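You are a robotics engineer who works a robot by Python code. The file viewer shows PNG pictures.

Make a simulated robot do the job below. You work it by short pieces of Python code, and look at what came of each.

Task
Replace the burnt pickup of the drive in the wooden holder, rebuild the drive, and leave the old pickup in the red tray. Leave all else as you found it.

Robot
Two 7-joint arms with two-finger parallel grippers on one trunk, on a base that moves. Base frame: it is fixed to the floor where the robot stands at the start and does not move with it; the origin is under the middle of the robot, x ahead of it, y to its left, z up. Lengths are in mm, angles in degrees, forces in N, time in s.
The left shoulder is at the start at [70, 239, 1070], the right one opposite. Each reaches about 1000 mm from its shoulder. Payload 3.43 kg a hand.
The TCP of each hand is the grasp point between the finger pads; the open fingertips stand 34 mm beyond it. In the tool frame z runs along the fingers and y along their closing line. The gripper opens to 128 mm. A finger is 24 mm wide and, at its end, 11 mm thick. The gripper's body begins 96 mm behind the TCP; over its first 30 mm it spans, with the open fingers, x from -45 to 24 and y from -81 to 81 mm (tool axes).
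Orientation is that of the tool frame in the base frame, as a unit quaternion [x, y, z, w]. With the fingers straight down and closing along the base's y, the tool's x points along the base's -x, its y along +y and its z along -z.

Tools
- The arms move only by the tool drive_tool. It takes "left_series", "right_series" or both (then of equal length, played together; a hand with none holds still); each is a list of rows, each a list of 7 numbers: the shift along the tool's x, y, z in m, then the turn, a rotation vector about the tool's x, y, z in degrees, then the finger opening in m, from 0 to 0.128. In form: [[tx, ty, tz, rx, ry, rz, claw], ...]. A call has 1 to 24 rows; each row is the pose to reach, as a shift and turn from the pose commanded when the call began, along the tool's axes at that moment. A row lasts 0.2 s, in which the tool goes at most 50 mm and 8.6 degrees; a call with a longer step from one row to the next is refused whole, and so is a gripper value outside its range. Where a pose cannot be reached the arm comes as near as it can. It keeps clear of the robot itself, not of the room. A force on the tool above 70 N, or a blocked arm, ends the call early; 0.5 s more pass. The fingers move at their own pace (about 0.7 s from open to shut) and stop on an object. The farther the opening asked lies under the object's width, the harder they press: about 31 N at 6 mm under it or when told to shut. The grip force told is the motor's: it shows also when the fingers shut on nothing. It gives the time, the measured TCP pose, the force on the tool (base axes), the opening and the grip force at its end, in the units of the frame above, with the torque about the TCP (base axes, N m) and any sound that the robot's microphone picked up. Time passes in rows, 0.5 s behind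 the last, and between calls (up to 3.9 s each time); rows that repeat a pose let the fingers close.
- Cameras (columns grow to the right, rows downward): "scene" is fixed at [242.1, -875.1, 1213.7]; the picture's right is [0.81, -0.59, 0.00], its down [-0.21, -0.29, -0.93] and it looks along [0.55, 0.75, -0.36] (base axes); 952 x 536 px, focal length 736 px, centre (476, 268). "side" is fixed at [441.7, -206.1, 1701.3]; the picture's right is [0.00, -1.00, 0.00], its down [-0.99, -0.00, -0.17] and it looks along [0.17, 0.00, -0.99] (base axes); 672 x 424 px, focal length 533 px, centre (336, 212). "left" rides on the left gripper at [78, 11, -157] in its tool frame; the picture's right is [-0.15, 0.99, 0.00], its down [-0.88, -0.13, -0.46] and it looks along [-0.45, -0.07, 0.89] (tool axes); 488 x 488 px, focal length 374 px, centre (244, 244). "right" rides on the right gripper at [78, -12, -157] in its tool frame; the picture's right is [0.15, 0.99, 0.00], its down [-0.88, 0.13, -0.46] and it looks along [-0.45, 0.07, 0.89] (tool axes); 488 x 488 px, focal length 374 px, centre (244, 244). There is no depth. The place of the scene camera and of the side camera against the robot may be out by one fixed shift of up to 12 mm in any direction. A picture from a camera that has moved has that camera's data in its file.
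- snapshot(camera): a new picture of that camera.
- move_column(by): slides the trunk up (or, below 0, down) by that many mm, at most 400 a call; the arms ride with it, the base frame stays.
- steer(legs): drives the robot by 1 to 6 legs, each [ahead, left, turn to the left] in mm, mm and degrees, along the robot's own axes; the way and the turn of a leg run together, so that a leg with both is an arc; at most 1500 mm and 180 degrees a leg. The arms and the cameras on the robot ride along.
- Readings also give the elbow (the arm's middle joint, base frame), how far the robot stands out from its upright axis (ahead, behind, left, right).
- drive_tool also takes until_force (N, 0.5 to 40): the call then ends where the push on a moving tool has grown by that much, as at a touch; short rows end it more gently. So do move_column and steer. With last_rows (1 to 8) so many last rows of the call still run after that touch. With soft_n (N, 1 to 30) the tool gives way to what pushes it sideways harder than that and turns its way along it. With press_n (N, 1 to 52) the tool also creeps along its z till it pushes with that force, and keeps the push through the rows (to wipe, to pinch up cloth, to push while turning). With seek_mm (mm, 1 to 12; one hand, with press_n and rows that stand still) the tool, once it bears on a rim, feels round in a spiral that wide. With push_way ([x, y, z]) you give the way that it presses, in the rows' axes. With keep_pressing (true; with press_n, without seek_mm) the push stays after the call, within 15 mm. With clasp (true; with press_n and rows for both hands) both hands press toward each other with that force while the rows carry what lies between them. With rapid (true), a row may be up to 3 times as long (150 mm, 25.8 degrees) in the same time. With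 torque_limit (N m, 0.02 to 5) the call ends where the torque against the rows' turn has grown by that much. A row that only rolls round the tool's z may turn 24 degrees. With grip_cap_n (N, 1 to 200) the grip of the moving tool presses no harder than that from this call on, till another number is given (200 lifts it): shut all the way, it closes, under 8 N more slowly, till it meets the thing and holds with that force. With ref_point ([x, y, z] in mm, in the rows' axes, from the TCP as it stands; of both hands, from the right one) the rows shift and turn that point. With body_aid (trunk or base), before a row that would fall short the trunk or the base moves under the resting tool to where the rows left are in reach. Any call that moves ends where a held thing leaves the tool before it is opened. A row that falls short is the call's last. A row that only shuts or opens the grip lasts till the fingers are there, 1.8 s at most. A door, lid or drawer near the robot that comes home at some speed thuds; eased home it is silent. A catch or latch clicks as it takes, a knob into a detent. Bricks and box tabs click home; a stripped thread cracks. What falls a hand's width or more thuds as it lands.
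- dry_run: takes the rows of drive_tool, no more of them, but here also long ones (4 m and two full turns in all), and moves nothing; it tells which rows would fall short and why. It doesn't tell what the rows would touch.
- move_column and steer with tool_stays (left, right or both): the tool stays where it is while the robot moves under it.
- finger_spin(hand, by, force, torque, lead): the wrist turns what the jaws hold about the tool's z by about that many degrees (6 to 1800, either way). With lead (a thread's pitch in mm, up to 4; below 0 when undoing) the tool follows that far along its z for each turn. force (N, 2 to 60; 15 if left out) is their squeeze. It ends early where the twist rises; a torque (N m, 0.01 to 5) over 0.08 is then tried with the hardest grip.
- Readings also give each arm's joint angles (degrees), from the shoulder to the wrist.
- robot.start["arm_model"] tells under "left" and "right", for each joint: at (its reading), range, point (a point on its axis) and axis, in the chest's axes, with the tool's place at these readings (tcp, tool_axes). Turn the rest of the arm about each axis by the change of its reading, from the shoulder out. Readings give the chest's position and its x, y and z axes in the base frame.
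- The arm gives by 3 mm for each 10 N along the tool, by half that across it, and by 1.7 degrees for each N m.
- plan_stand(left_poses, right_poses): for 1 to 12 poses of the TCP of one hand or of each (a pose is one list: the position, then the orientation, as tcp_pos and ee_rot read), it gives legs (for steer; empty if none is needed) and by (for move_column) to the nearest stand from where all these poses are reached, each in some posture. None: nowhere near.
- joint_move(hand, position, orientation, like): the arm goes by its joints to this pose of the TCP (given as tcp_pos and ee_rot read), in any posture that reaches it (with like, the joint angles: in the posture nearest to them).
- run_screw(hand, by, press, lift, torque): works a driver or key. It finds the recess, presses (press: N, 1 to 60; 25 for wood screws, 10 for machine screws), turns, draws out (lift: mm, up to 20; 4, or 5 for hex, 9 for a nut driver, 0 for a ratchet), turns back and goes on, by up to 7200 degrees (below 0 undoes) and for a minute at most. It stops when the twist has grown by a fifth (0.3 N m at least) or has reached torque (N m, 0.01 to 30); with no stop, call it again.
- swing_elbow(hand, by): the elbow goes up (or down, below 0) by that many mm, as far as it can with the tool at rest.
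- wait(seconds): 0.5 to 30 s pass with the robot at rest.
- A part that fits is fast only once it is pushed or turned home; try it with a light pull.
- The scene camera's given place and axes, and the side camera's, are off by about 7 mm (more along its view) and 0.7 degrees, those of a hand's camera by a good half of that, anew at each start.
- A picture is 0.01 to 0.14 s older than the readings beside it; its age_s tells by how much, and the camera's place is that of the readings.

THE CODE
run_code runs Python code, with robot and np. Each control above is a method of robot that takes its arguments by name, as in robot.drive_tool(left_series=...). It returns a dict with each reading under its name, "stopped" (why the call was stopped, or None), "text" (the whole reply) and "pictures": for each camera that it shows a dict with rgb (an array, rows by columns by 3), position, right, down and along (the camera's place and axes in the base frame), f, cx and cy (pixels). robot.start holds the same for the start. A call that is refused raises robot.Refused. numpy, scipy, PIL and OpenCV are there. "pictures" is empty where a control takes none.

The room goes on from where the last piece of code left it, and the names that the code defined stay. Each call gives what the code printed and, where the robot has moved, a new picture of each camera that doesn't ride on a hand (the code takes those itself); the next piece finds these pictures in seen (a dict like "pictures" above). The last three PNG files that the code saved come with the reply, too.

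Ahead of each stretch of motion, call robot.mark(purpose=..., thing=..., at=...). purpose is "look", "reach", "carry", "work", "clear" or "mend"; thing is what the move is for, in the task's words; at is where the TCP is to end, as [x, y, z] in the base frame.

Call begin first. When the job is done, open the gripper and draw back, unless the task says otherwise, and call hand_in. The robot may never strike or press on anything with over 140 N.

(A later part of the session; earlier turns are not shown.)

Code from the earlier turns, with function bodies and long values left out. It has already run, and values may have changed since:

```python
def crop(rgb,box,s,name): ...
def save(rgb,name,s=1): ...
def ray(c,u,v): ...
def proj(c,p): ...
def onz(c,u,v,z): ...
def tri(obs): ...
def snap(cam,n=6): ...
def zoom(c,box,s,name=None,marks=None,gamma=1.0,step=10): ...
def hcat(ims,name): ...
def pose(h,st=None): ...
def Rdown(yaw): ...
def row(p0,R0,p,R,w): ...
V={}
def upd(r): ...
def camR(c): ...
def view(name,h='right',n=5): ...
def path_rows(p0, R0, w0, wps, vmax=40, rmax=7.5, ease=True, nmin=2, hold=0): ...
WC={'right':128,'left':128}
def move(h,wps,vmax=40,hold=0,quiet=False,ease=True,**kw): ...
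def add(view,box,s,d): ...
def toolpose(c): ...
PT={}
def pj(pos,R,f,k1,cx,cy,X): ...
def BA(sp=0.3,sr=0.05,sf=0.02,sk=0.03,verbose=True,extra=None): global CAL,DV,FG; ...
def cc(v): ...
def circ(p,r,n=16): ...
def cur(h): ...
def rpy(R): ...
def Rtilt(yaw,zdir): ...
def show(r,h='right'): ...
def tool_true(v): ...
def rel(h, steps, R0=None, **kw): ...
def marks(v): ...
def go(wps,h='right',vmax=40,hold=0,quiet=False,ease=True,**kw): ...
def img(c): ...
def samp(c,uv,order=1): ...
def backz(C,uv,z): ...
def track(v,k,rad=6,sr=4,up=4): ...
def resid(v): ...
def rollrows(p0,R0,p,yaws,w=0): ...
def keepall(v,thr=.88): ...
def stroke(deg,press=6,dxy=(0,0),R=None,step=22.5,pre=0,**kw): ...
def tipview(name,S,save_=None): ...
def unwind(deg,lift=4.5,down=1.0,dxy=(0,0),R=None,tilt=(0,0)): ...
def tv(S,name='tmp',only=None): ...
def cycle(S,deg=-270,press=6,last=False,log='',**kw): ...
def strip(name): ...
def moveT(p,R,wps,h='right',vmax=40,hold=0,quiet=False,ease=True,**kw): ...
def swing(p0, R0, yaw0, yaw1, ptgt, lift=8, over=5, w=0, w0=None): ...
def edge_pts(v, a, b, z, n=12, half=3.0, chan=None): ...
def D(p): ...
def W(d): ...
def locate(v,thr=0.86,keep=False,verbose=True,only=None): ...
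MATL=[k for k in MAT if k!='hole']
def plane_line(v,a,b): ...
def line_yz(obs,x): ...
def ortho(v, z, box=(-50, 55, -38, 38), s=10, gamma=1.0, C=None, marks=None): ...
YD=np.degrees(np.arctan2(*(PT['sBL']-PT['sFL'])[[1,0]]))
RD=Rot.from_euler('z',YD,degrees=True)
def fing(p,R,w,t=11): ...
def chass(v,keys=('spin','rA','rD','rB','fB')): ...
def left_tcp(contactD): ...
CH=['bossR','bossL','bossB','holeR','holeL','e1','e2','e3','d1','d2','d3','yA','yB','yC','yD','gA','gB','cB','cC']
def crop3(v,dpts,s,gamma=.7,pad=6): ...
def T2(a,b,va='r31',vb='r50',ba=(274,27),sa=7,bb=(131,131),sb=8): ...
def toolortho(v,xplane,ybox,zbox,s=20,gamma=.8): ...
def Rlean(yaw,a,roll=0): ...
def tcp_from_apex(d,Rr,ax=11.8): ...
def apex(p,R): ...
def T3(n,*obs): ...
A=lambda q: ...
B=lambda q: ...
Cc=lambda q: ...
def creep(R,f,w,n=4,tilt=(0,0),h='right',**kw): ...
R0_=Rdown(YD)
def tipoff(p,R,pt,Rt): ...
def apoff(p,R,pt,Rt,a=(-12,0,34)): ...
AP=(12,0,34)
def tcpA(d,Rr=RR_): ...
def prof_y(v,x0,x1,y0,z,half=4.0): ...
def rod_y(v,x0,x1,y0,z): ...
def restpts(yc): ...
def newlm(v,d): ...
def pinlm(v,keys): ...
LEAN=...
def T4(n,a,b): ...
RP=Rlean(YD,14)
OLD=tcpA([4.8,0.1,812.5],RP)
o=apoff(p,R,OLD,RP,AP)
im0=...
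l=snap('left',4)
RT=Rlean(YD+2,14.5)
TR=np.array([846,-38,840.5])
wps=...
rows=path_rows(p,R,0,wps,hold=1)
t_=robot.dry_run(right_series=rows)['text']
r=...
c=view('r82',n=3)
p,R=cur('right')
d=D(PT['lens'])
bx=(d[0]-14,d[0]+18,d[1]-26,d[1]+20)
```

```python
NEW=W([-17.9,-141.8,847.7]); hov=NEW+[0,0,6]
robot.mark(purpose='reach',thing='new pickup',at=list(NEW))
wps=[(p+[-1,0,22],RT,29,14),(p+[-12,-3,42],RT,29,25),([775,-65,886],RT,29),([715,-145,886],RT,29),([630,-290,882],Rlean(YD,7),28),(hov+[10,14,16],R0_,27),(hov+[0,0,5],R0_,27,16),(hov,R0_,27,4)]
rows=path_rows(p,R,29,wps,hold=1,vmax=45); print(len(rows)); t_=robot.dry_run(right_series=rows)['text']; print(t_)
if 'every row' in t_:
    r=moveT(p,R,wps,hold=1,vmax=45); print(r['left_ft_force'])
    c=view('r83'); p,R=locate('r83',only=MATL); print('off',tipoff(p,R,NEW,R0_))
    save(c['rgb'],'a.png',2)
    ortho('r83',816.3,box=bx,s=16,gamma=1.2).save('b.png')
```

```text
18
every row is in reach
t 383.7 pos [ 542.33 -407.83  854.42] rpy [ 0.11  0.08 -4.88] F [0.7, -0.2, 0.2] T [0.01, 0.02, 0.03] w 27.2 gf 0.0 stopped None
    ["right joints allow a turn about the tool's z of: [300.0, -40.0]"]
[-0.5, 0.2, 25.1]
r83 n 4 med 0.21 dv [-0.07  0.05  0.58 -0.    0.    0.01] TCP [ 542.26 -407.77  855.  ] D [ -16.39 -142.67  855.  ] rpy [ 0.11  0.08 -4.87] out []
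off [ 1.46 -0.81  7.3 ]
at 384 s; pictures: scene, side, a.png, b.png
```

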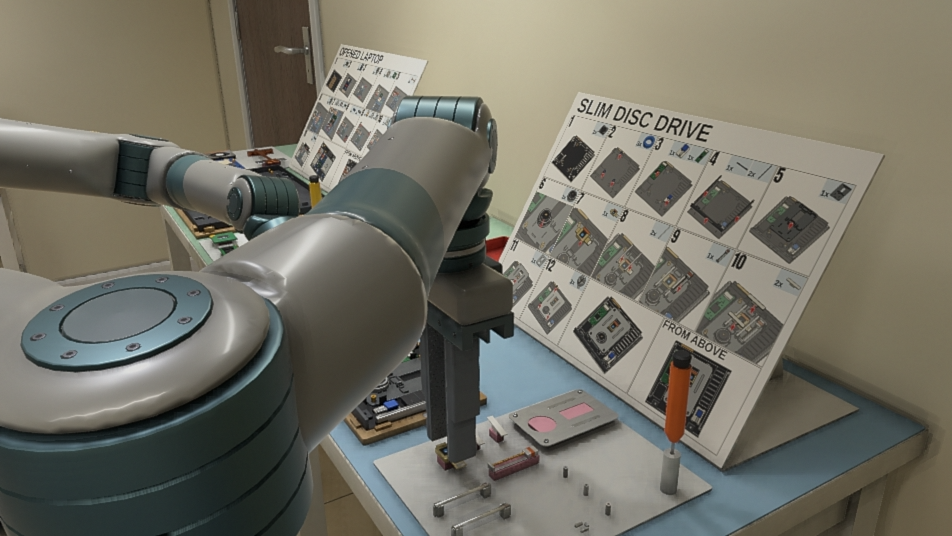

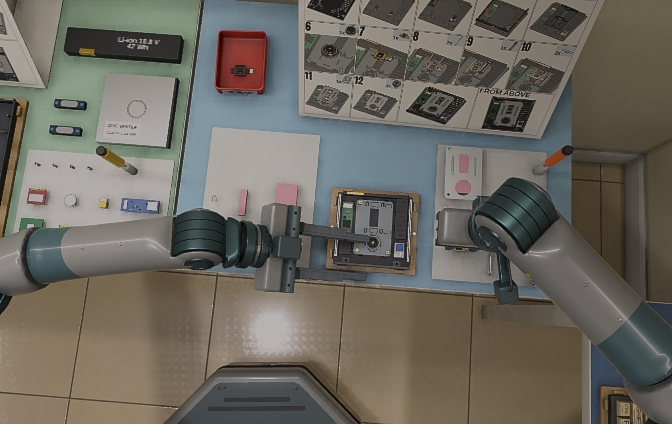

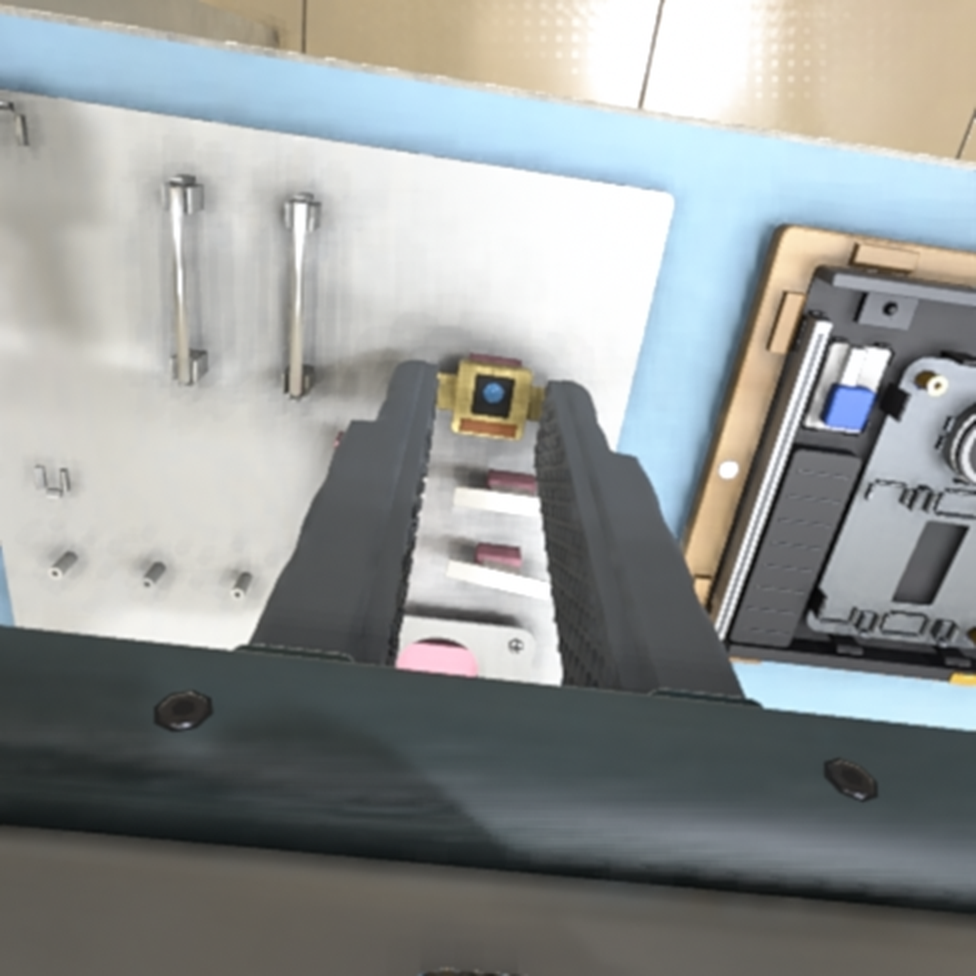

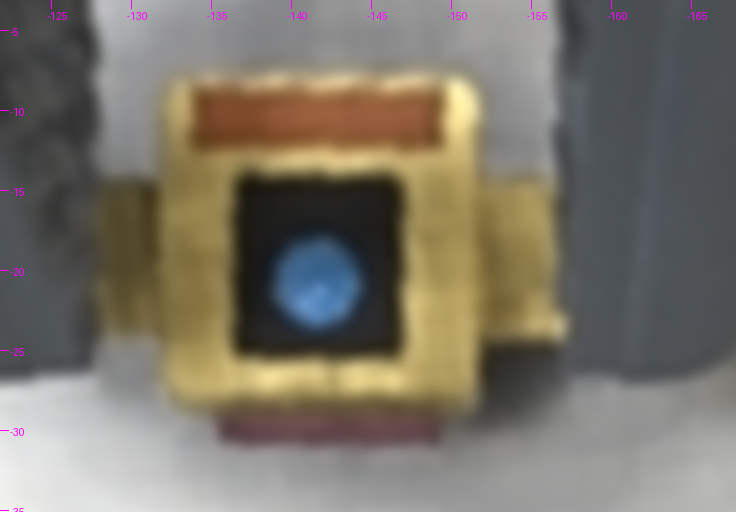

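```python
VM=newlm('r83',dict(v1=(90.5,92,811),v2=(150.5,100.5,811),v3=(93,186,811),v4=(148.5,192,811),v5=(336,97,801.5),v6=(26.5,240,803),v7=(364.5,234.5,807.3),v8=(445.5,154.5,812),v9=(468,193,817.4),v10=(258,323,810.5)))+['p1','p2','p3']
o=tipoff(p,R,NEW,R0_)
r=creep(R,3,27,n=6,tilt=(-(o[0]-.4)/7,-o[1]/7))
c=view('r84'); p,R=locate('r84',only=VM); o=tipoff(p,R,NEW,R0_); print('off',o)
zoom(c,(190,150,300,250),7,'a.png')
```

```text
t 385.5 pos [ 541.81 -406.27  847.86] rpy [ 0.07  0.04 -4.83] F [0.9, 0.7, 0.1] T [-0.02, 0.0, -0.03] w 27.2 gf 0.1 stopped None
    ["right joints allow a turn about the tool's z of: [300.0, -40.0]"]
r84 n 9 med 0.17 dv [-0.22 -0.39  0.06  0.04  0.01 -0.02] TCP [ 541.57 -406.58  847.91] D [ -17.18 -141.54  847.91] rpy [ 0.11  0.05 -4.85] out []
off [0.69 0.32 0.21]
at 386 s; pictures: scene, side, a.png
```

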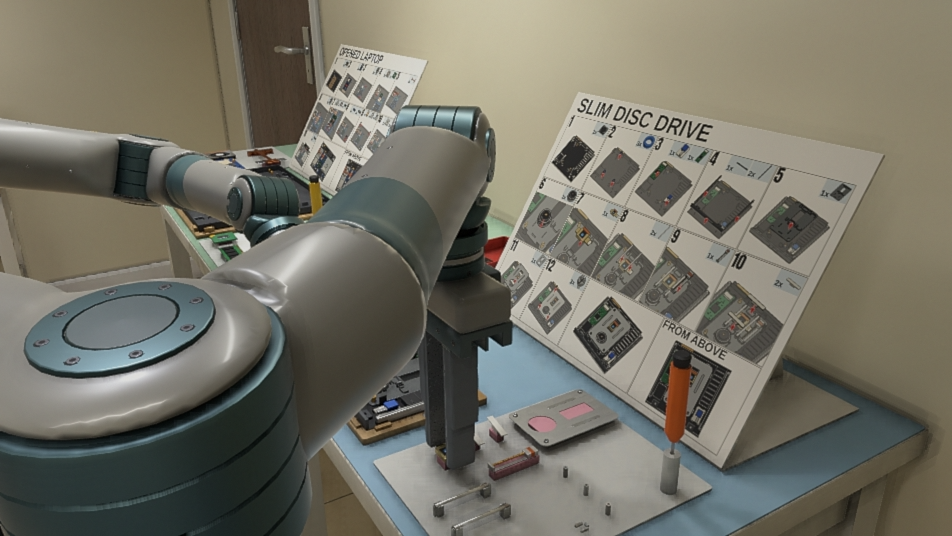

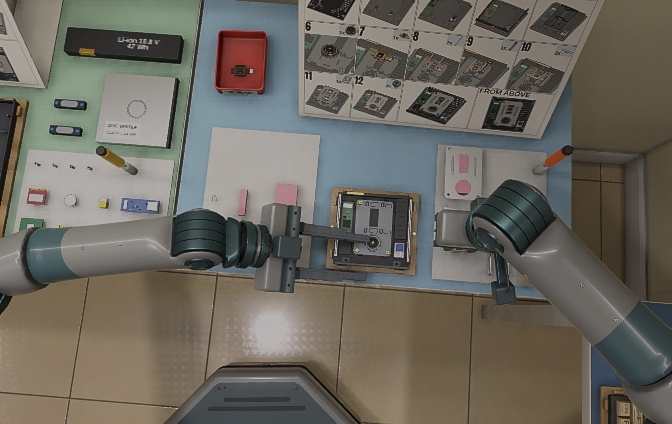

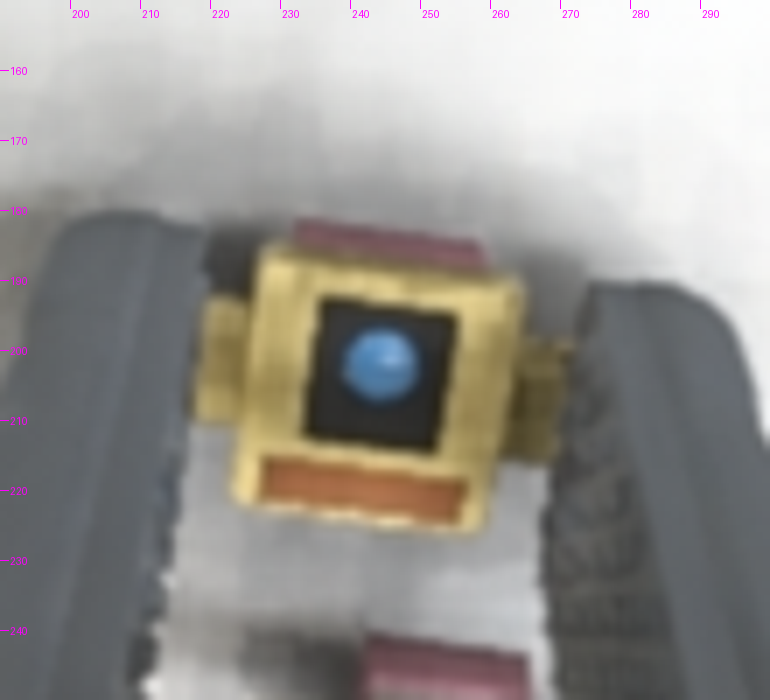

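```python
r=rel('right',[([0,0,0],0)]*5,R0=R,grip_cap_n=12)
c=view('np_pad'); p,R=locate('np_pad',only=VM)
def plate(v,cx,cy,z):
    # edges of the dark plate on the pickup -> centre and yaw in D
    C=cc(v); E={}
    for n,a,b in [('F',(-5.9,-4),(-5.9,4)),('B',(5.9,-4),(5.9,4)),('R',(-4.5,-5.3),(4.5,-5.3)),('L',(-4.5,5.3),(4.5,5.3))]:
        pa,pb=[proj(C,W([cx+q[0],cy+q[1],z])) for q in(a,b)]
        E[n]=np.array([D(q) for q in edge_pts(v,pa,pb,z,n=9,half=1.8)])
    x=(E['F'][:,0].mean()+E['B'][:,0].mean())/2; y=(E['R'][:,1].mean()+E['L'][:,1].mean())/2
    yaw=np.degrees(np.mean([np.polyfit(E[k][:,0],E[k][:,1],1)[0] for k in 'RL']+[-np.polyfit(E[k][:,1],E[k][:,0],1)[0] for k in 'FB']))
    return np.array([x,y,z]),yaw,(E['B'][:,0].mean()-E['F'][:,0].mean(),E['L'][:,1].mean()-E['R'][:,1].mean())
for v in('r44','r51','r58','r62','r68'): print(v,plate(v,15.4,-0.25,816.4))
for v in('fb_pad','r57','r71','r83','r84'): print(v,plate(v,-19.8,-141.7,816.4))
q,yw,_=plate('np_pad',-19.8,-141.5,816.4); print(q,yw)
PKin=R.inv().apply(W(q)-p); print(PKin)
```

```text
t 387.2 pos [ 540.94 -407.    847.03] rpy [ 0.06  0.14 -4.77] F [-0.3, -0.1, 0.8] T [0.0, 0.02, 0.01] w 19.3 gf 11.0 stopped None
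    ["right joints allow a turn about the tool's z of: [300.0, -40.0]"]
np_pad n 11 med 0.2 dv [ 0.37  0.15  1.09  0.06 -0.05 -0.1 ] TCP [ 541.47 -406.83  848.19] D [ -17.26 -141.8   848.19] rpy [ 0.12  0.09 -4.87] out ['p1']
r44 (array([ 15.62,  -0.26, 816.4 ]), np.float64(-0.48405209114839354), (np.float64(12.630767030084282), np.float64(11.084398581456622)))
r51 (array([ 15.5 ,  -0.48, 816.4 ]), np.float64(-0.043507740097380336), (np.float64(12.034286675241189), np.float64(11.322428029287076)))
r58 (array([ 15.93,  -0.29, 816.4 ]), np.float64(-1.923889769250435), (np.float64(12.144158826904889), np.float64(11.184140617838581)))
r62 (array([ 15.44,  -0.42, 816.4 ]), np.float64(0.5095967996190676), (np.float64(12.48572298131202), np.float64(11.337120296070186)))
r68 (array([ 15.87,  -0.27, 816.4 ]), np.float64(0.2909892971060955), (np.float64(13.346707004316023), np.float64(11.250975465464498)))
fb_pad (array([ -19.86, -141.87,  816.4 ]), np.float64(-0.17693562593834405), (np.float64(11.647089593905749), np.float64(10.609562431046072)))
r57 (array([ -19.98, -141.87,  816.4 ]), np.float64(-0.06069263804215551), (np.float64(11.698591757369467), np.float64(10.699013595504226)))
r71 (array([ -20.1 , -141.94,  816.4 ]), np.float64(-0.5131981964480746), (np.float64(11.79614469316196), np.float64(10.742081299619315)))
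r83 (array([ -19.79, -141.68,  816.4 ]), np.float64(0.012363768467570185), (np.float64(11.57710961015826), np.float64(10.575958801967403)))
r84 (array([ -19.81, -141.66,  816.4 ]), np.float64(-0.16384384321935117), (np.float64(11.599742038293327), np.float64(10.535542068659907)))
[ -19.47 -141.71  816.4 ] -0.09116889633364085
[ 2.16  0.03 31.79]
at 387 s; pictures: scene, side
```

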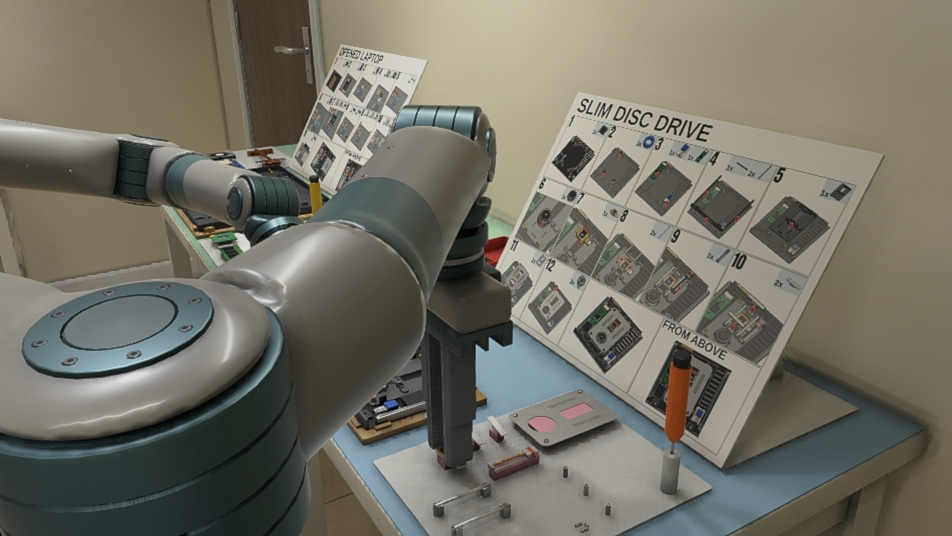

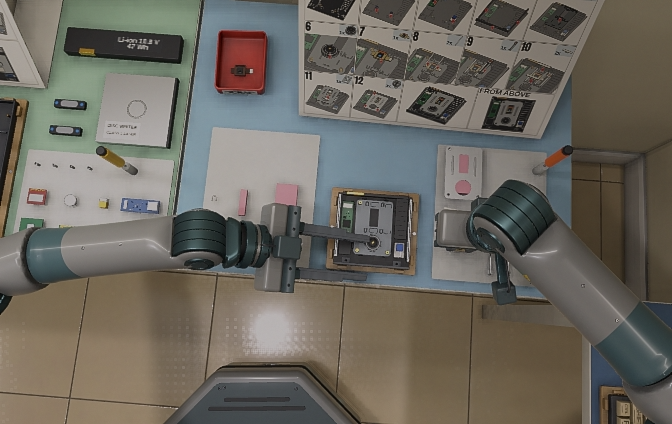

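```python
RN_=R; Rtg=Rdown(YD)*(Rdown(rpy(R)[2]).inv()*R)
tgt=W([15.55,-0.3,816.4])-Rtg.apply(PKin)
robot.mark(purpose='carry',thing='new pickup',at=list(tgt))
wps=[(p+[0,0,10],R,0,8),(p+[8,25,24],Rtg,0,28),(tgt+[-2,-25,22],Rtg,0),(tgt+[0,0,10],Rtg,0,18),(tgt+[0,0,5],Rtg,0,5)]
r=moveT(p,R,wps,hold=1); print(r['left_ft_force'])
c=view('r85'); p,R=locate('r85',only=CH); chass('r85'); o=apoff(p,R,tgt,Rtg,PKin); print('off',o,(Rtg.inv()*R).as_rotvec(degrees=True))
q=D(p+R.apply(PKin)); print(plate('r85',q[0],q[1],q[2]),q)
l=snap('left',4)
hcat([zoom(c,(190,140,300,260),6,gamma=.7),zoom(l['f32'][::-1,::-1],(75,260,195,340),7,gamma=.7)],'a.png')
```

```text
t 389.6 pos [ 587.3  -269.98  852.66] rpy [ 0.12  0.12 -4.81] F [0.4, -0.1, 0.8] T [-0.03, -0.01, 0.01] w 19.3 gf 11.0 stopped None
    ["right joints allow a turn about the tool's z of: [290.0, -50.0]"]
[0.5, -1.2, 23.6]
r85 n 11 med 0.25 dv [ 0.83  0.01  0.06  0.01 -0.   -0.25] TCP [ 588.16 -270.29  852.72] D [ 17.79  -1.81 852.72] rpy [ 0.13  0.12 -5.06] out []
   chassis: spin [-0.75  0.26]
off [ 0.01 -1.4   4.53] [-0.01  0.03  0.24]
(array([ 15.57,  -1.73, 820.93]), np.float64(-0.33466508723092603), (np.float64(11.576384708890446), np.float64(10.534142884531967))) [ 15.56  -1.7  820.93]
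at 390 s; pictures: scene, side, a.png
```

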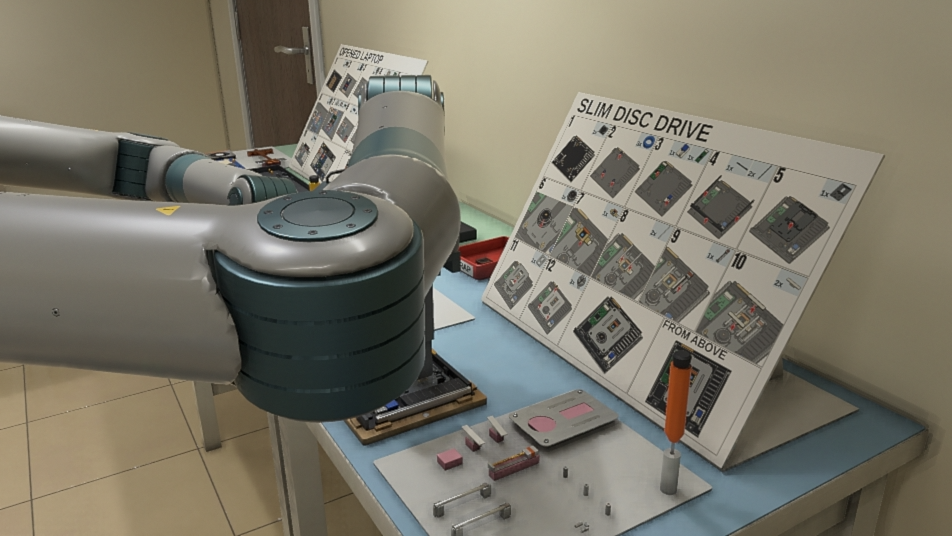

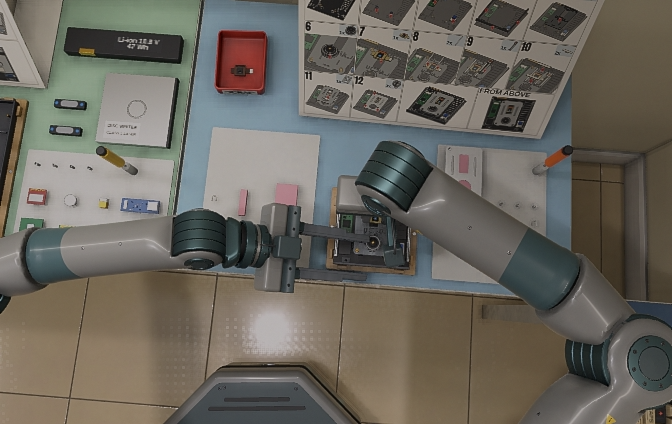

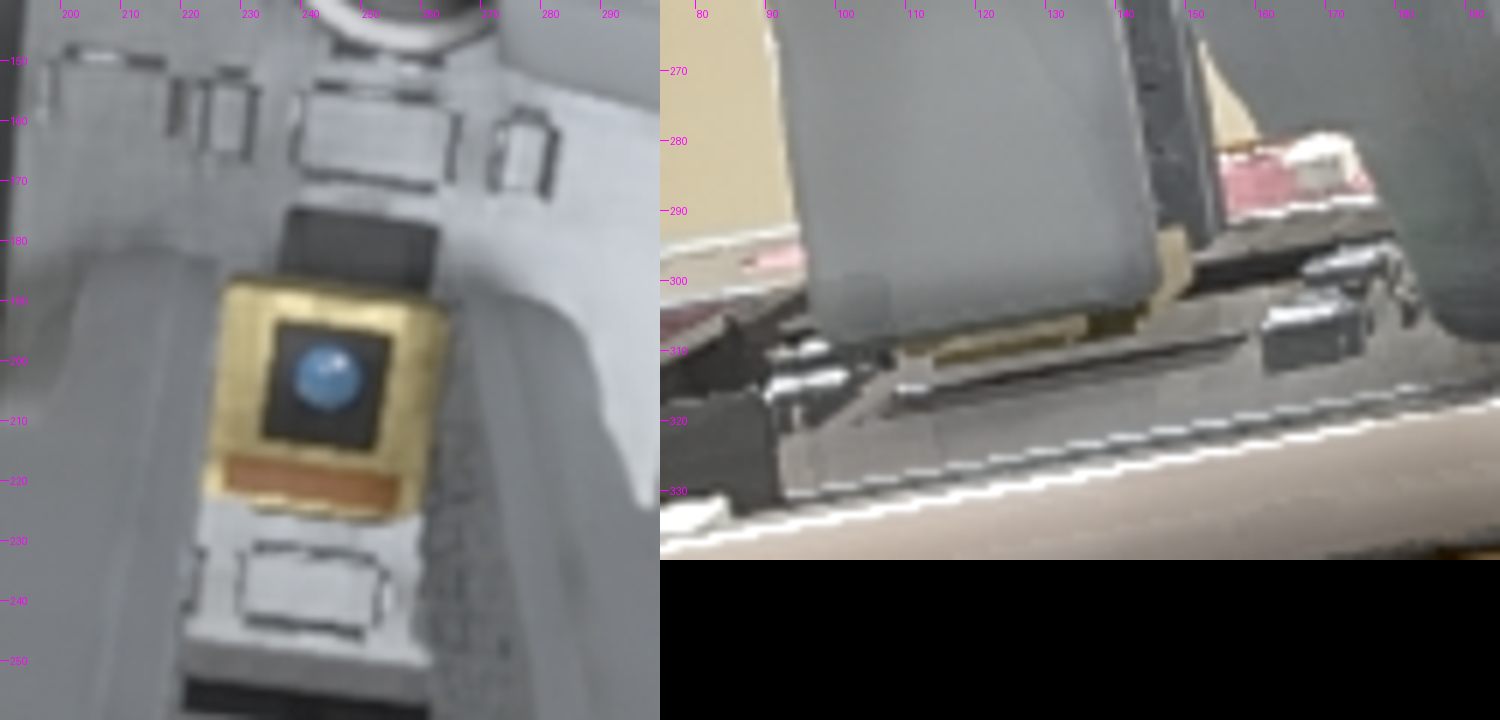

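```python
r=creep(R,2.5,0,n=3,tilt=(0.03,0.55))
c=view('r86'); p,R=locate('r86',only=CH); o=apoff(p,R,tgt,Rtg,PKin); print('off',o)
if np.abs(o[:2]).max()<0.75:
    r=creep(R,3,0,n=5,tilt=tuple(np.clip(-o[:2]/max(o[2],1.5),-.35,.35)))
    c=view('np_seat'); p,R=locate('np_seat',only=CH); chass('np_seat'); o=apoff(p,R,tgt,Rtg,PKin); print('off',o)
    print(plate('np_seat',15.55,-0.3,816.4))
l=snap('left',4)
hcat([zoom(c,(190,140,300,260),6,gamma=.7),zoom(l['f32'][::-1,::-1],(75,260,195,340),7,gamma=.7)],'a.png')
```

```text
t 390.4 pos [ 588.18 -269.48  850.45] rpy [ 0.09  0.13 -4.81] F [-0.2, -0.9, -0.8] T [0.0, 0.01, 0.02] w 19.3 gf 10.6 stopped None
    ["right joints allow a turn about the tool's z of: [290.0, -50.0]"]
r86 n 12 med 0.25 dv [-0.17  0.86  0.38  0.03  0.02 -0.24] TCP [ 587.98 -268.87  850.8 ] D [ 17.49  -0.41 850.8 ] rpy [ 0.11  0.15 -5.05] out []
off [-0.3  -0.02  2.62]
t 391.5 pos [ 588.09 -269.46  849.99] rpy [-0.01  0.08 -4.82] F [0.8, -0.2, 3.9] T [-0.08, -0.01, -0.01] w 19.3 gf 10.8 stopped None
    ["right joints allow a turn about the tool's z of: [290.0, -50.0]"]
np_seat n 12 med 0.22 dv [ 0.11  0.73 -0.21  0.03  0.01 -0.27] TCP [ 588.18 -269.02  849.76] D [ 17.7   -0.55 849.76] rpy [ 0.02  0.1  -5.09] out []
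   chassis: spin [-0.63  0.27]
off [-0.06 -0.21  1.57]
(array([ 16.08,  -0.43, 816.4 ]), np.float64(-0.26522645060754196), (np.float64(11.674558997880288), np.float64(10.61112397402323)))
at 392 s; pictures: scene, side, a.png
```

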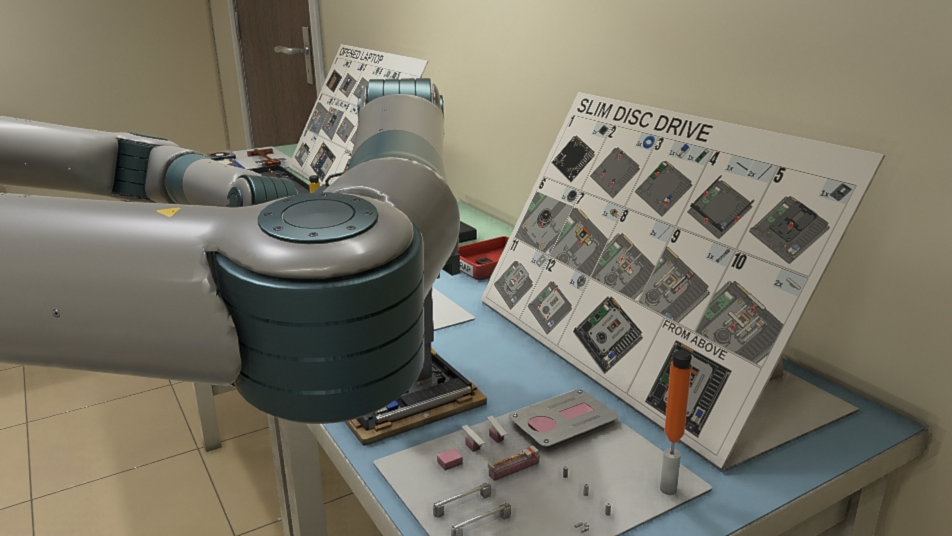

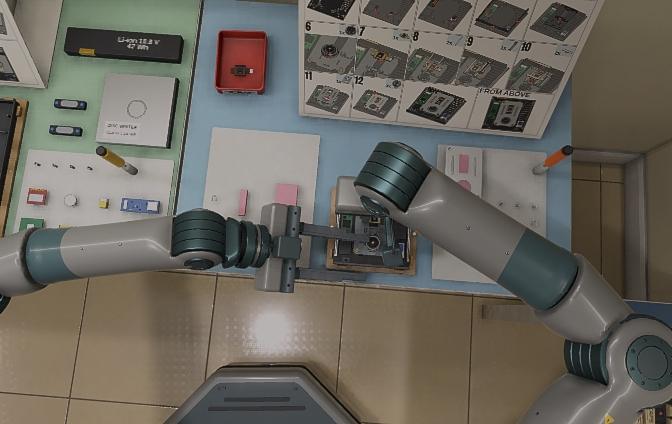

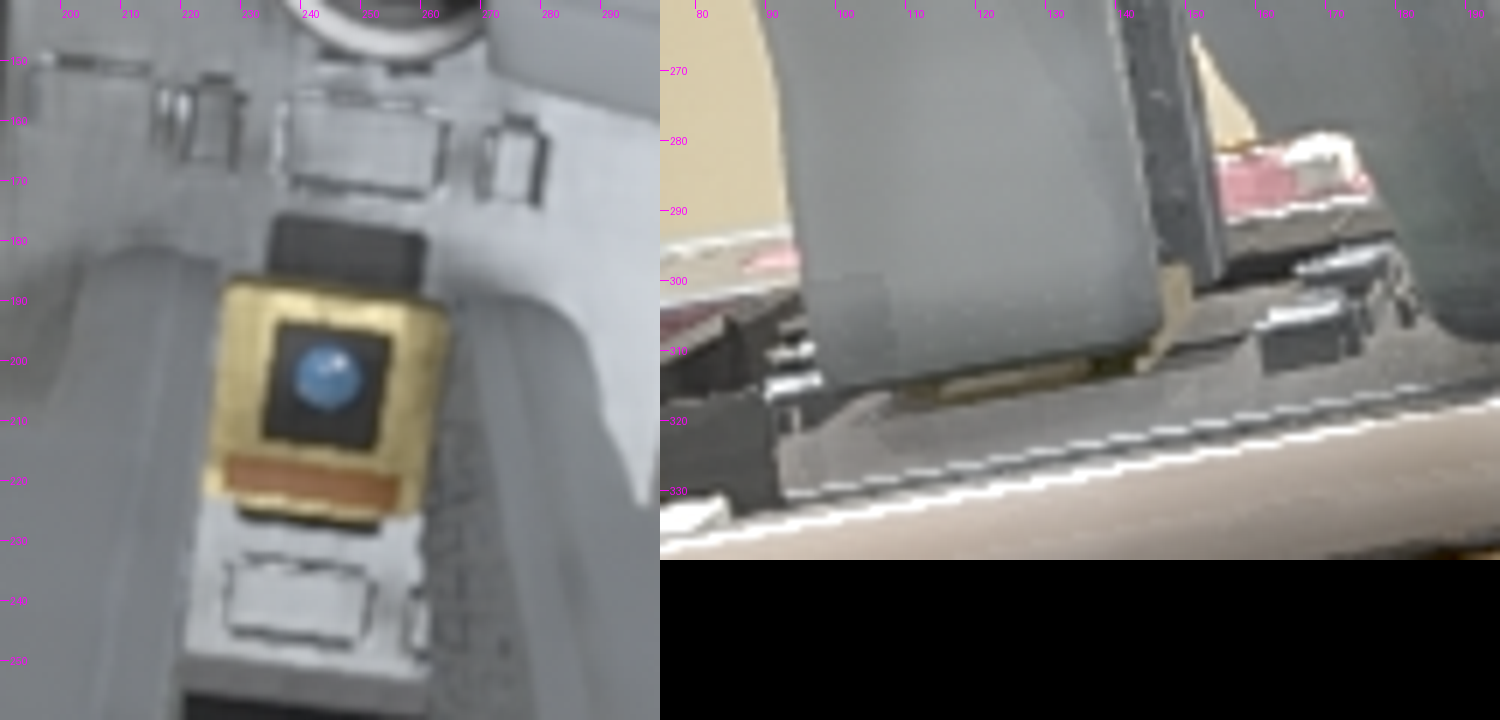

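```python
def slot(v,x0,x1):
    C=cc(v);out=[]
    for y in(-6.9,6.5):
        pa,pb=[proj(C,W([x,y,811.5])) for x in(x0,x1)]
        out.append(np.mean([D(q)[1] for q in edge_pts(v,pa,pb,811.5,n=7,half=2.2)]))
    return np.round(out,2),round(np.mean(out),2)
for v,a in [('np_seat',(3.5,6)),('r86',(3.5,6)),('r85',(3.5,6.5)),('r80',(3.5,7)),('r78',(3.2,4.5)),('r58',(3.2,5)),('r62',(3.2,5.5))]: print(v,slot(v,*a))
print(plate('r78',14.0,0.3,816.4),plate('r62',15.4,-.3,816.4))
r=upd(robot.wait(seconds=0.5)) if False else None
hcat([ortho('np_seat',811.5,box=(-14,50,-30,20),s=13,gamma=.8),ortho('r83',811.5,box=(-14,50,-30,20),s=13,gamma=.8)],'a.png')
zoom(V['r71'],(345,175,440,235),14,'b.png',gamma=.9)
```

```text
np_seat (array([-7.11,  6.92]), np.float64(-0.1))
r86 (array([-7.14,  6.89]), np.float64(-0.12))
r85 (array([-7.11,  6.9 ]), np.float64(-0.11))
r80 (array([-6.9 ,  6.84]), np.float64(-0.03))
r78 (array([-6.92,  6.78]), np.float64(-0.07))
r58 (array([-7.21,  6.76]), np.float64(-0.23))
r62 (array([-7.16,  6.82]), np.float64(-0.17))
(array([ 14.12,   0.54, 816.4 ]), np.float64(-0.06726103926561121), (np.float64(12.892711669766314), np.float64(10.963198986947097))) (array([ 15.44,  -0.42, 816.4 ]), np.float64(0.502386827840146), (np.float64(12.481996622062486), np.float64(11.337431903641308)))
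at 392 s; pictures: a.png, b.png
```

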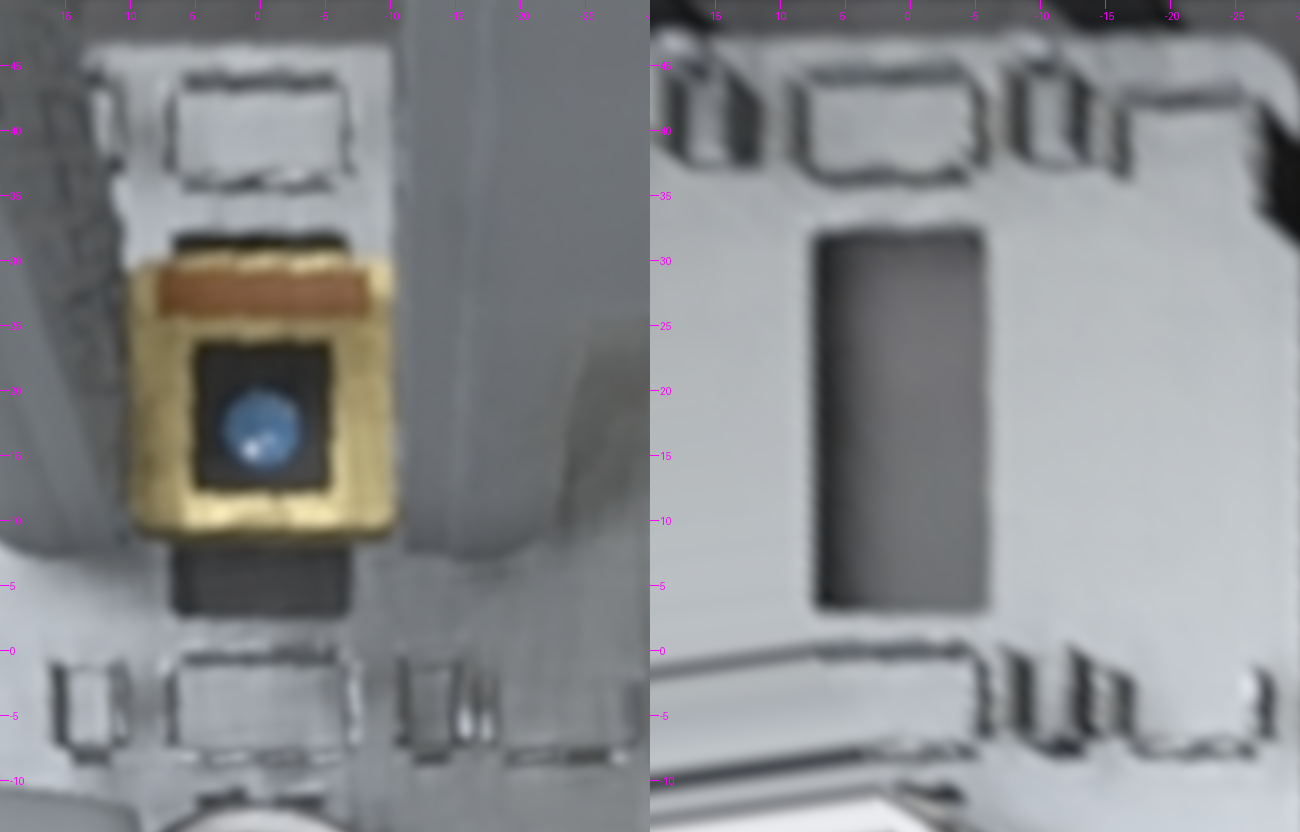

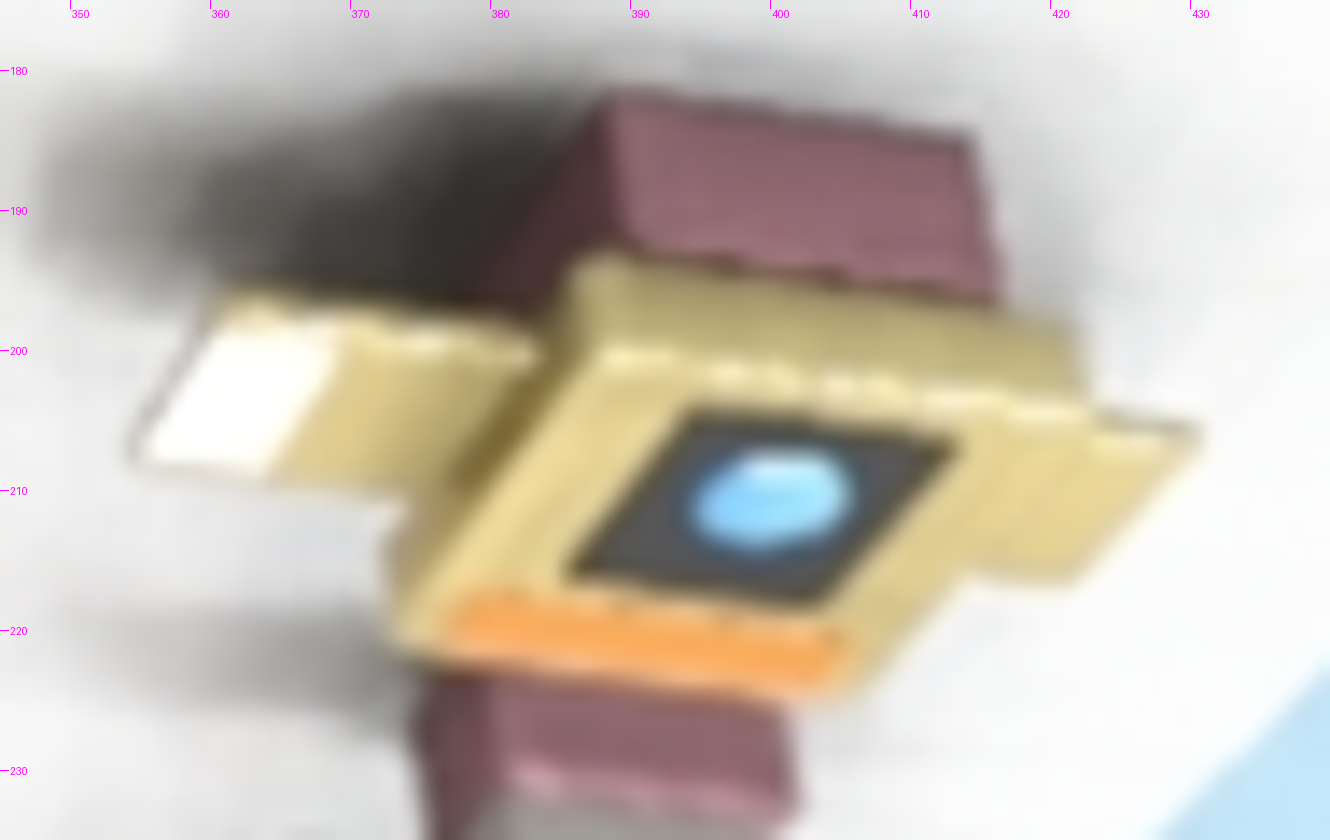

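```python
tgt=W([15.55,-0.1,816.4])-Rtg.apply(PKin)
r=creep(R,3,0,n=5,tilt=(0,0.85))
c=view('np_seat'); p,R=locate('np_seat',only=CH); chass('np_seat'); o=apoff(p,R,tgt,Rtg,PKin); print('off',o,r.get('right_mean force'))
print(plate('np_seat',15.55,-0.1,816.4))
l=snap('left',4)
hcat([zoom(c,(190,140,300,260),6,gamma=.7),zoom(l['f32'][::-1,::-1],(75,260,195,340),7,gamma=.7)],'a.png')
```

```text
t 392.7 pos [ 587.93 -269.27  850.01] rpy [-0.03 -0.01 -4.83] F [0.6, -0.2, 2.3] T [-0.04, -0.02, -0.02] w 19.3 gf 11.5 stopped None
    ["right joints allow a turn about the tool's z of: [290.0, -50.0]"]
np_seat n 12 med 0.21 dv [ 0.11  0.68 -0.25  0.03  0.01 -0.27] TCP [ 588.03 -268.89  849.74] D [ 17.54  -0.43 849.74] rpy [-0.01  0.   -5.11] out []
   chassis: spin [-0.65  0.32]
off [-0.17 -0.3   1.55] [0.35, -0.74, 3.03]
(array([ 15.97,  -0.34, 816.4 ]), np.float64(-0.2357604658423972), (np.float64(11.685178979859419), np.float64(10.614066147002813)))
at 393 s; pictures: scene, side, a.png
```

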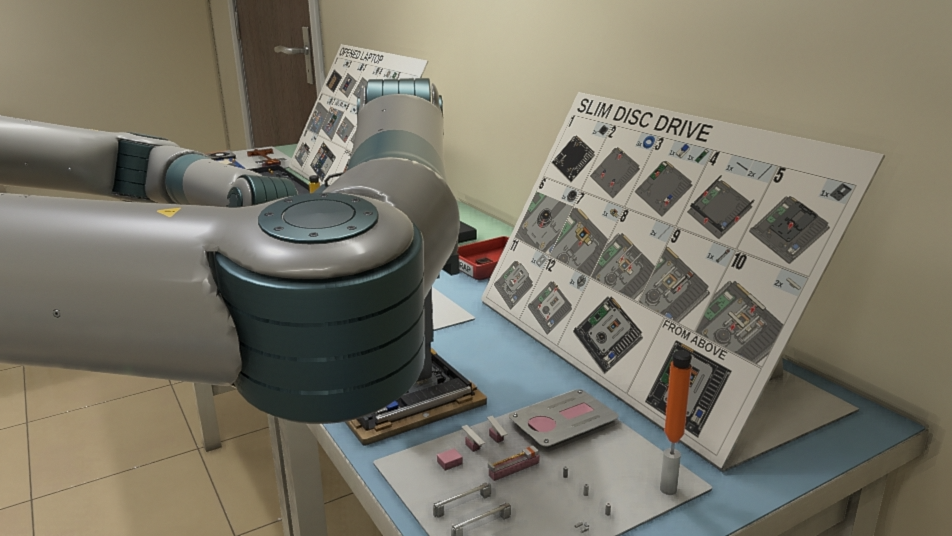

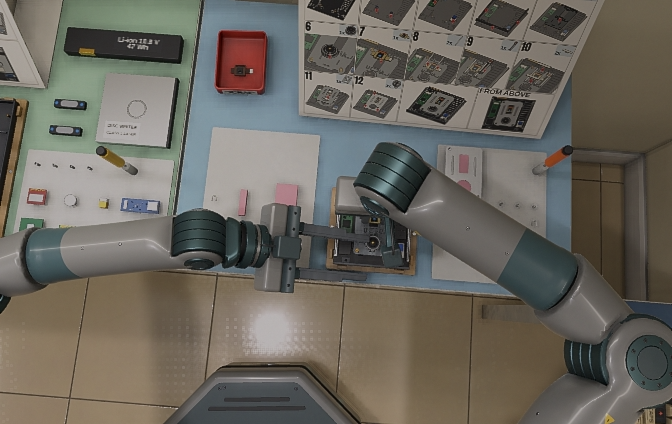

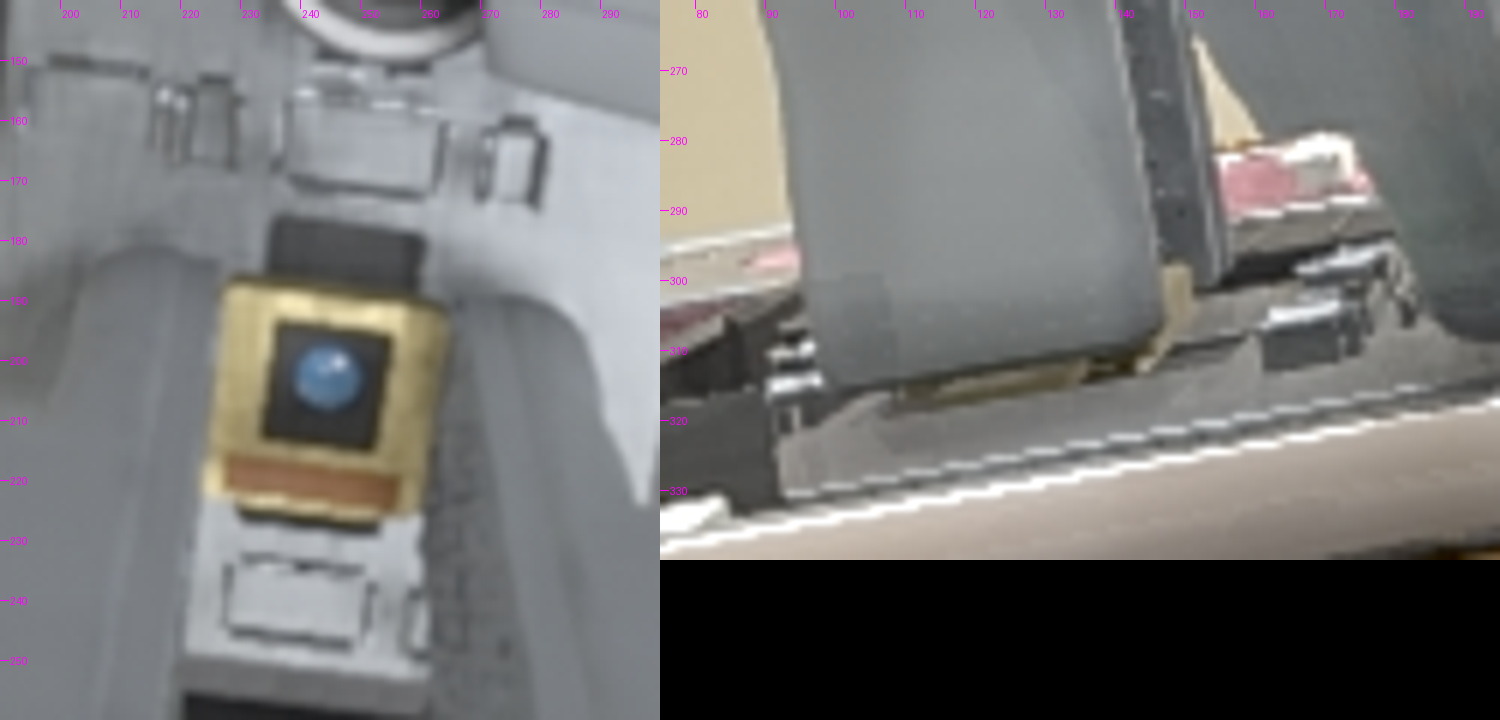

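```python
def pushdir(R,f,w,dirD,n=3,h='right',**kw):
    wy=R.inv().apply(RD.apply(dirD)); wy/=np.linalg.norm(wy)
    r=upd(robot.drive_tool(**{h+'_series':[[0,0,0,0,0,0,w/1000]]*n},press_n=f,push_way=list(wy),**kw)); WC[h]=w; show(r,h); return r
r=pushdir(R,2.5,0,[0,1,-0.15],n=3)
c=view('np_seat'); p,R=locate('np_seat',only=CH); chass('np_seat'); o=apoff(p,R,tgt,Rtg,PKin); print('off',o,r.get('right_mean force'))
l=snap('left',4)
hcat([zoom(c,(190,140,300,260),6,gamma=.7),zoom(l['f32'][::-1,::-1],(75,260,195,340),7,gamma=.7)],'a.png')
```

```text
t 393.5 pos [ 587.61 -267.92  847.71] rpy [ 0.06  0.15 -4.78] F [0.2, -1.9, 0.4] T [-0.03, 0.02, -0.02] w 19.3 gf 11.0 stopped None
    ["right joints allow a turn about the tool's z of: [290.0, -50.0]"]
np_seat n 12 med 0.24 dv [ 0.51  0.1   0.45  0.01 -0.   -0.29] TCP [ 588.16 -268.18  848.16] D [ 17.61   0.29 848.16] rpy [ 0.07  0.15 -5.07] out []
   chassis: spin [-0.66  0.26]
off [-0.18  0.46 -0.02] [0.29, -0.71, 1.15]
at 394 s; pictures: scene, side, a.png
```

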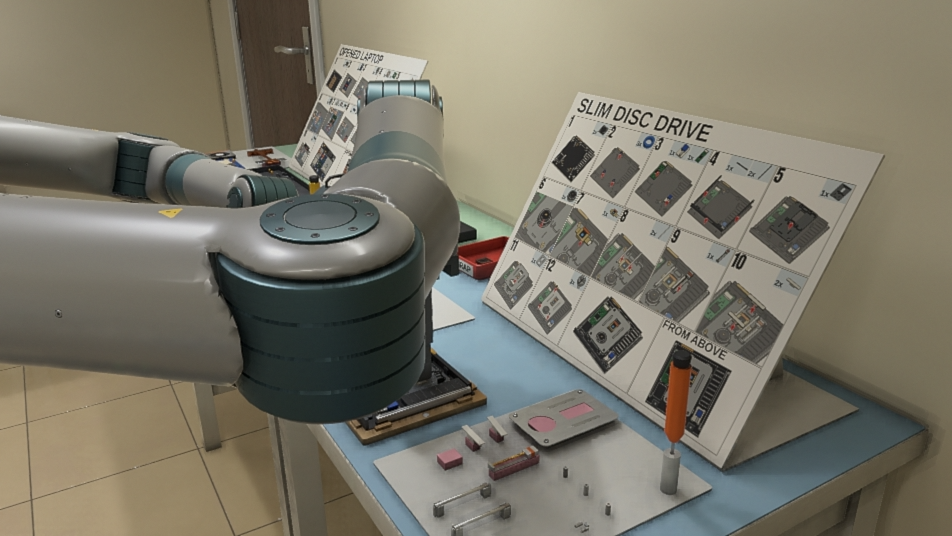

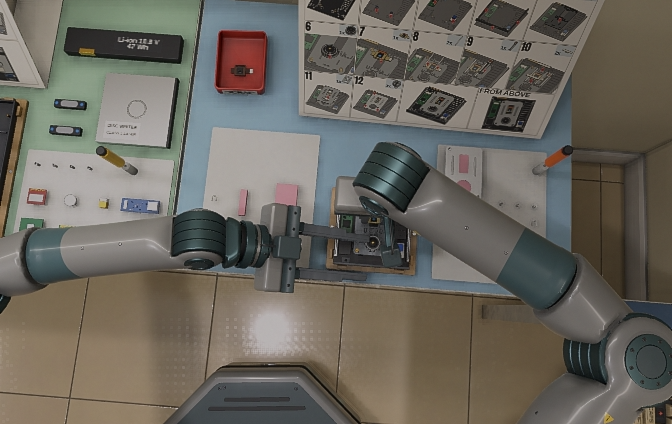

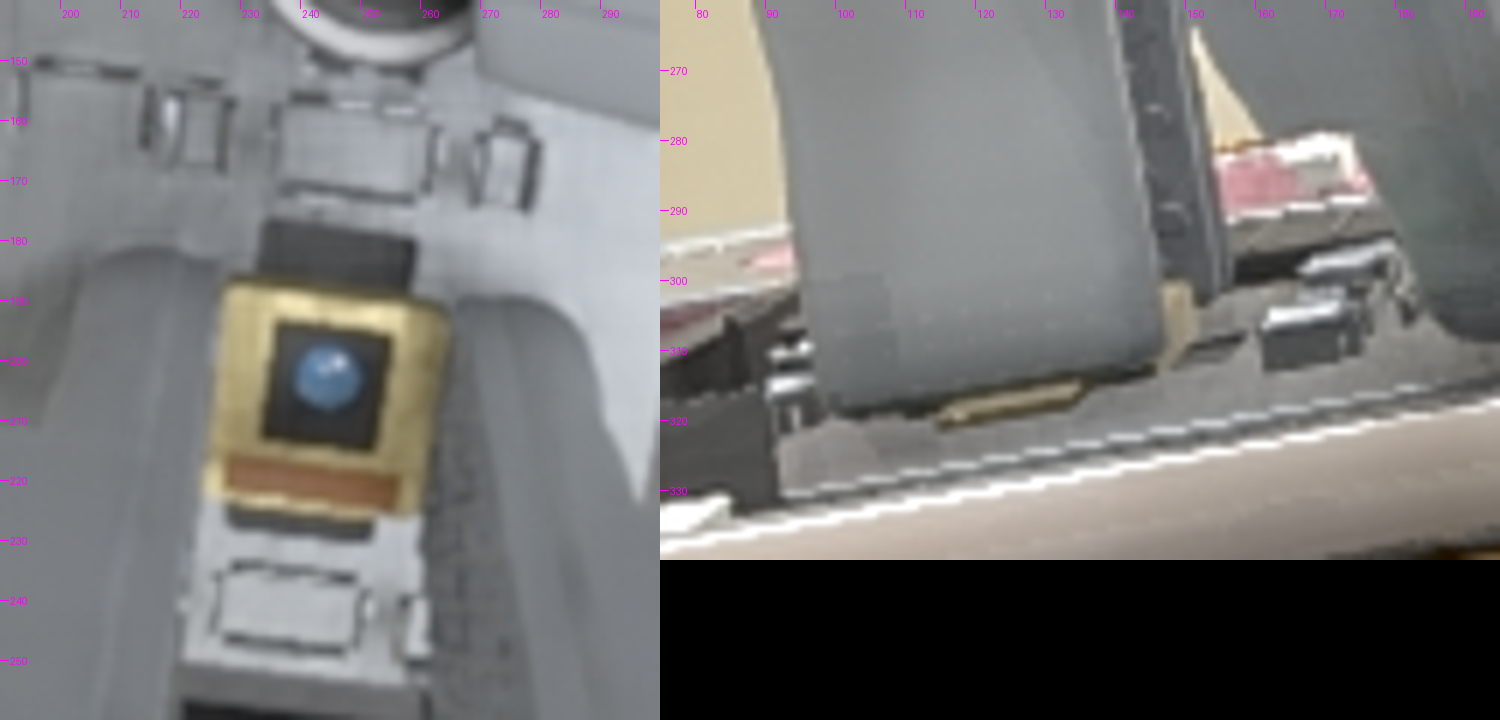

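```python
r=creep(R,3,0,n=4,tilt=(0.1,-0.5))
c=view('np_seat'); p,R=locate('np_seat',only=CH); o=apoff(p,R,tgt,Rtg,PKin); print('off',o,r.get('right_mean force'))
robot.mark(purpose='clear',thing='new pickup',at=list(p+[0,0,12]))
r=rel('right',[([0,0,0],26)]*2,R0=R)
c=view('np_rel'); p,R=locate('np_rel',only=CH); print(plate('np_rel',15.5,0.1,816.4))
l=snap('left',4)
hcat([zoom(c,(190,140,300,260),6,gamma=.7),zoom(l['f32'][::-1,::-1],(75,260,195,340),7,gamma=.7)],'a.png')
```

```text
t 394.5 pos [ 587.63 -267.91  847.62] rpy [ 0.09  0.14 -4.76] F [-1.2, 0.3, 4.1] T [-0.05, 0.0, 0.01] w 19.3 gf 10.7 stopped None
    ["right joints allow a turn about the tool's z of: [290.0, -50.0]"]
np_seat n 12 med 0.23 dv [ 0.5   0.09  0.48  0.01 -0.   -0.31] TCP [ 588.17 -268.21  848.11] D [ 17.62   0.26 848.11] rpy [ 0.1   0.14 -5.07] out []
off [-0.16  0.45 -0.08] [-1.09, -0.44, 2.96]
t 395.3 pos [ 589.15 -268.29  847.18] rpy [ 0.03  0.17 -4.78] F [0.4, 0.5, 1.4] T [-0.02, 0.0, 0.01] w 26.5 gf 0.1 stopped None
    ["right joints allow a turn about the tool's z of: [290.0, -50.0]"]
np_rel n 11 med 0.22 dv [-0.73  0.29  0.09  0.02  0.03 -0.29] TCP [ 588.38 -268.35  847.23] D [ 17.84   0.14 847.23] rpy [ 0.05  0.2  -5.07] out []
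(array([ 15.42,   0.33, 816.4 ]), np.float64(-0.4008398125775757), (np.float64(11.579756030607154), np.float64(10.552218066491296)))
at 395 s; pictures: scene, side, a.png
```

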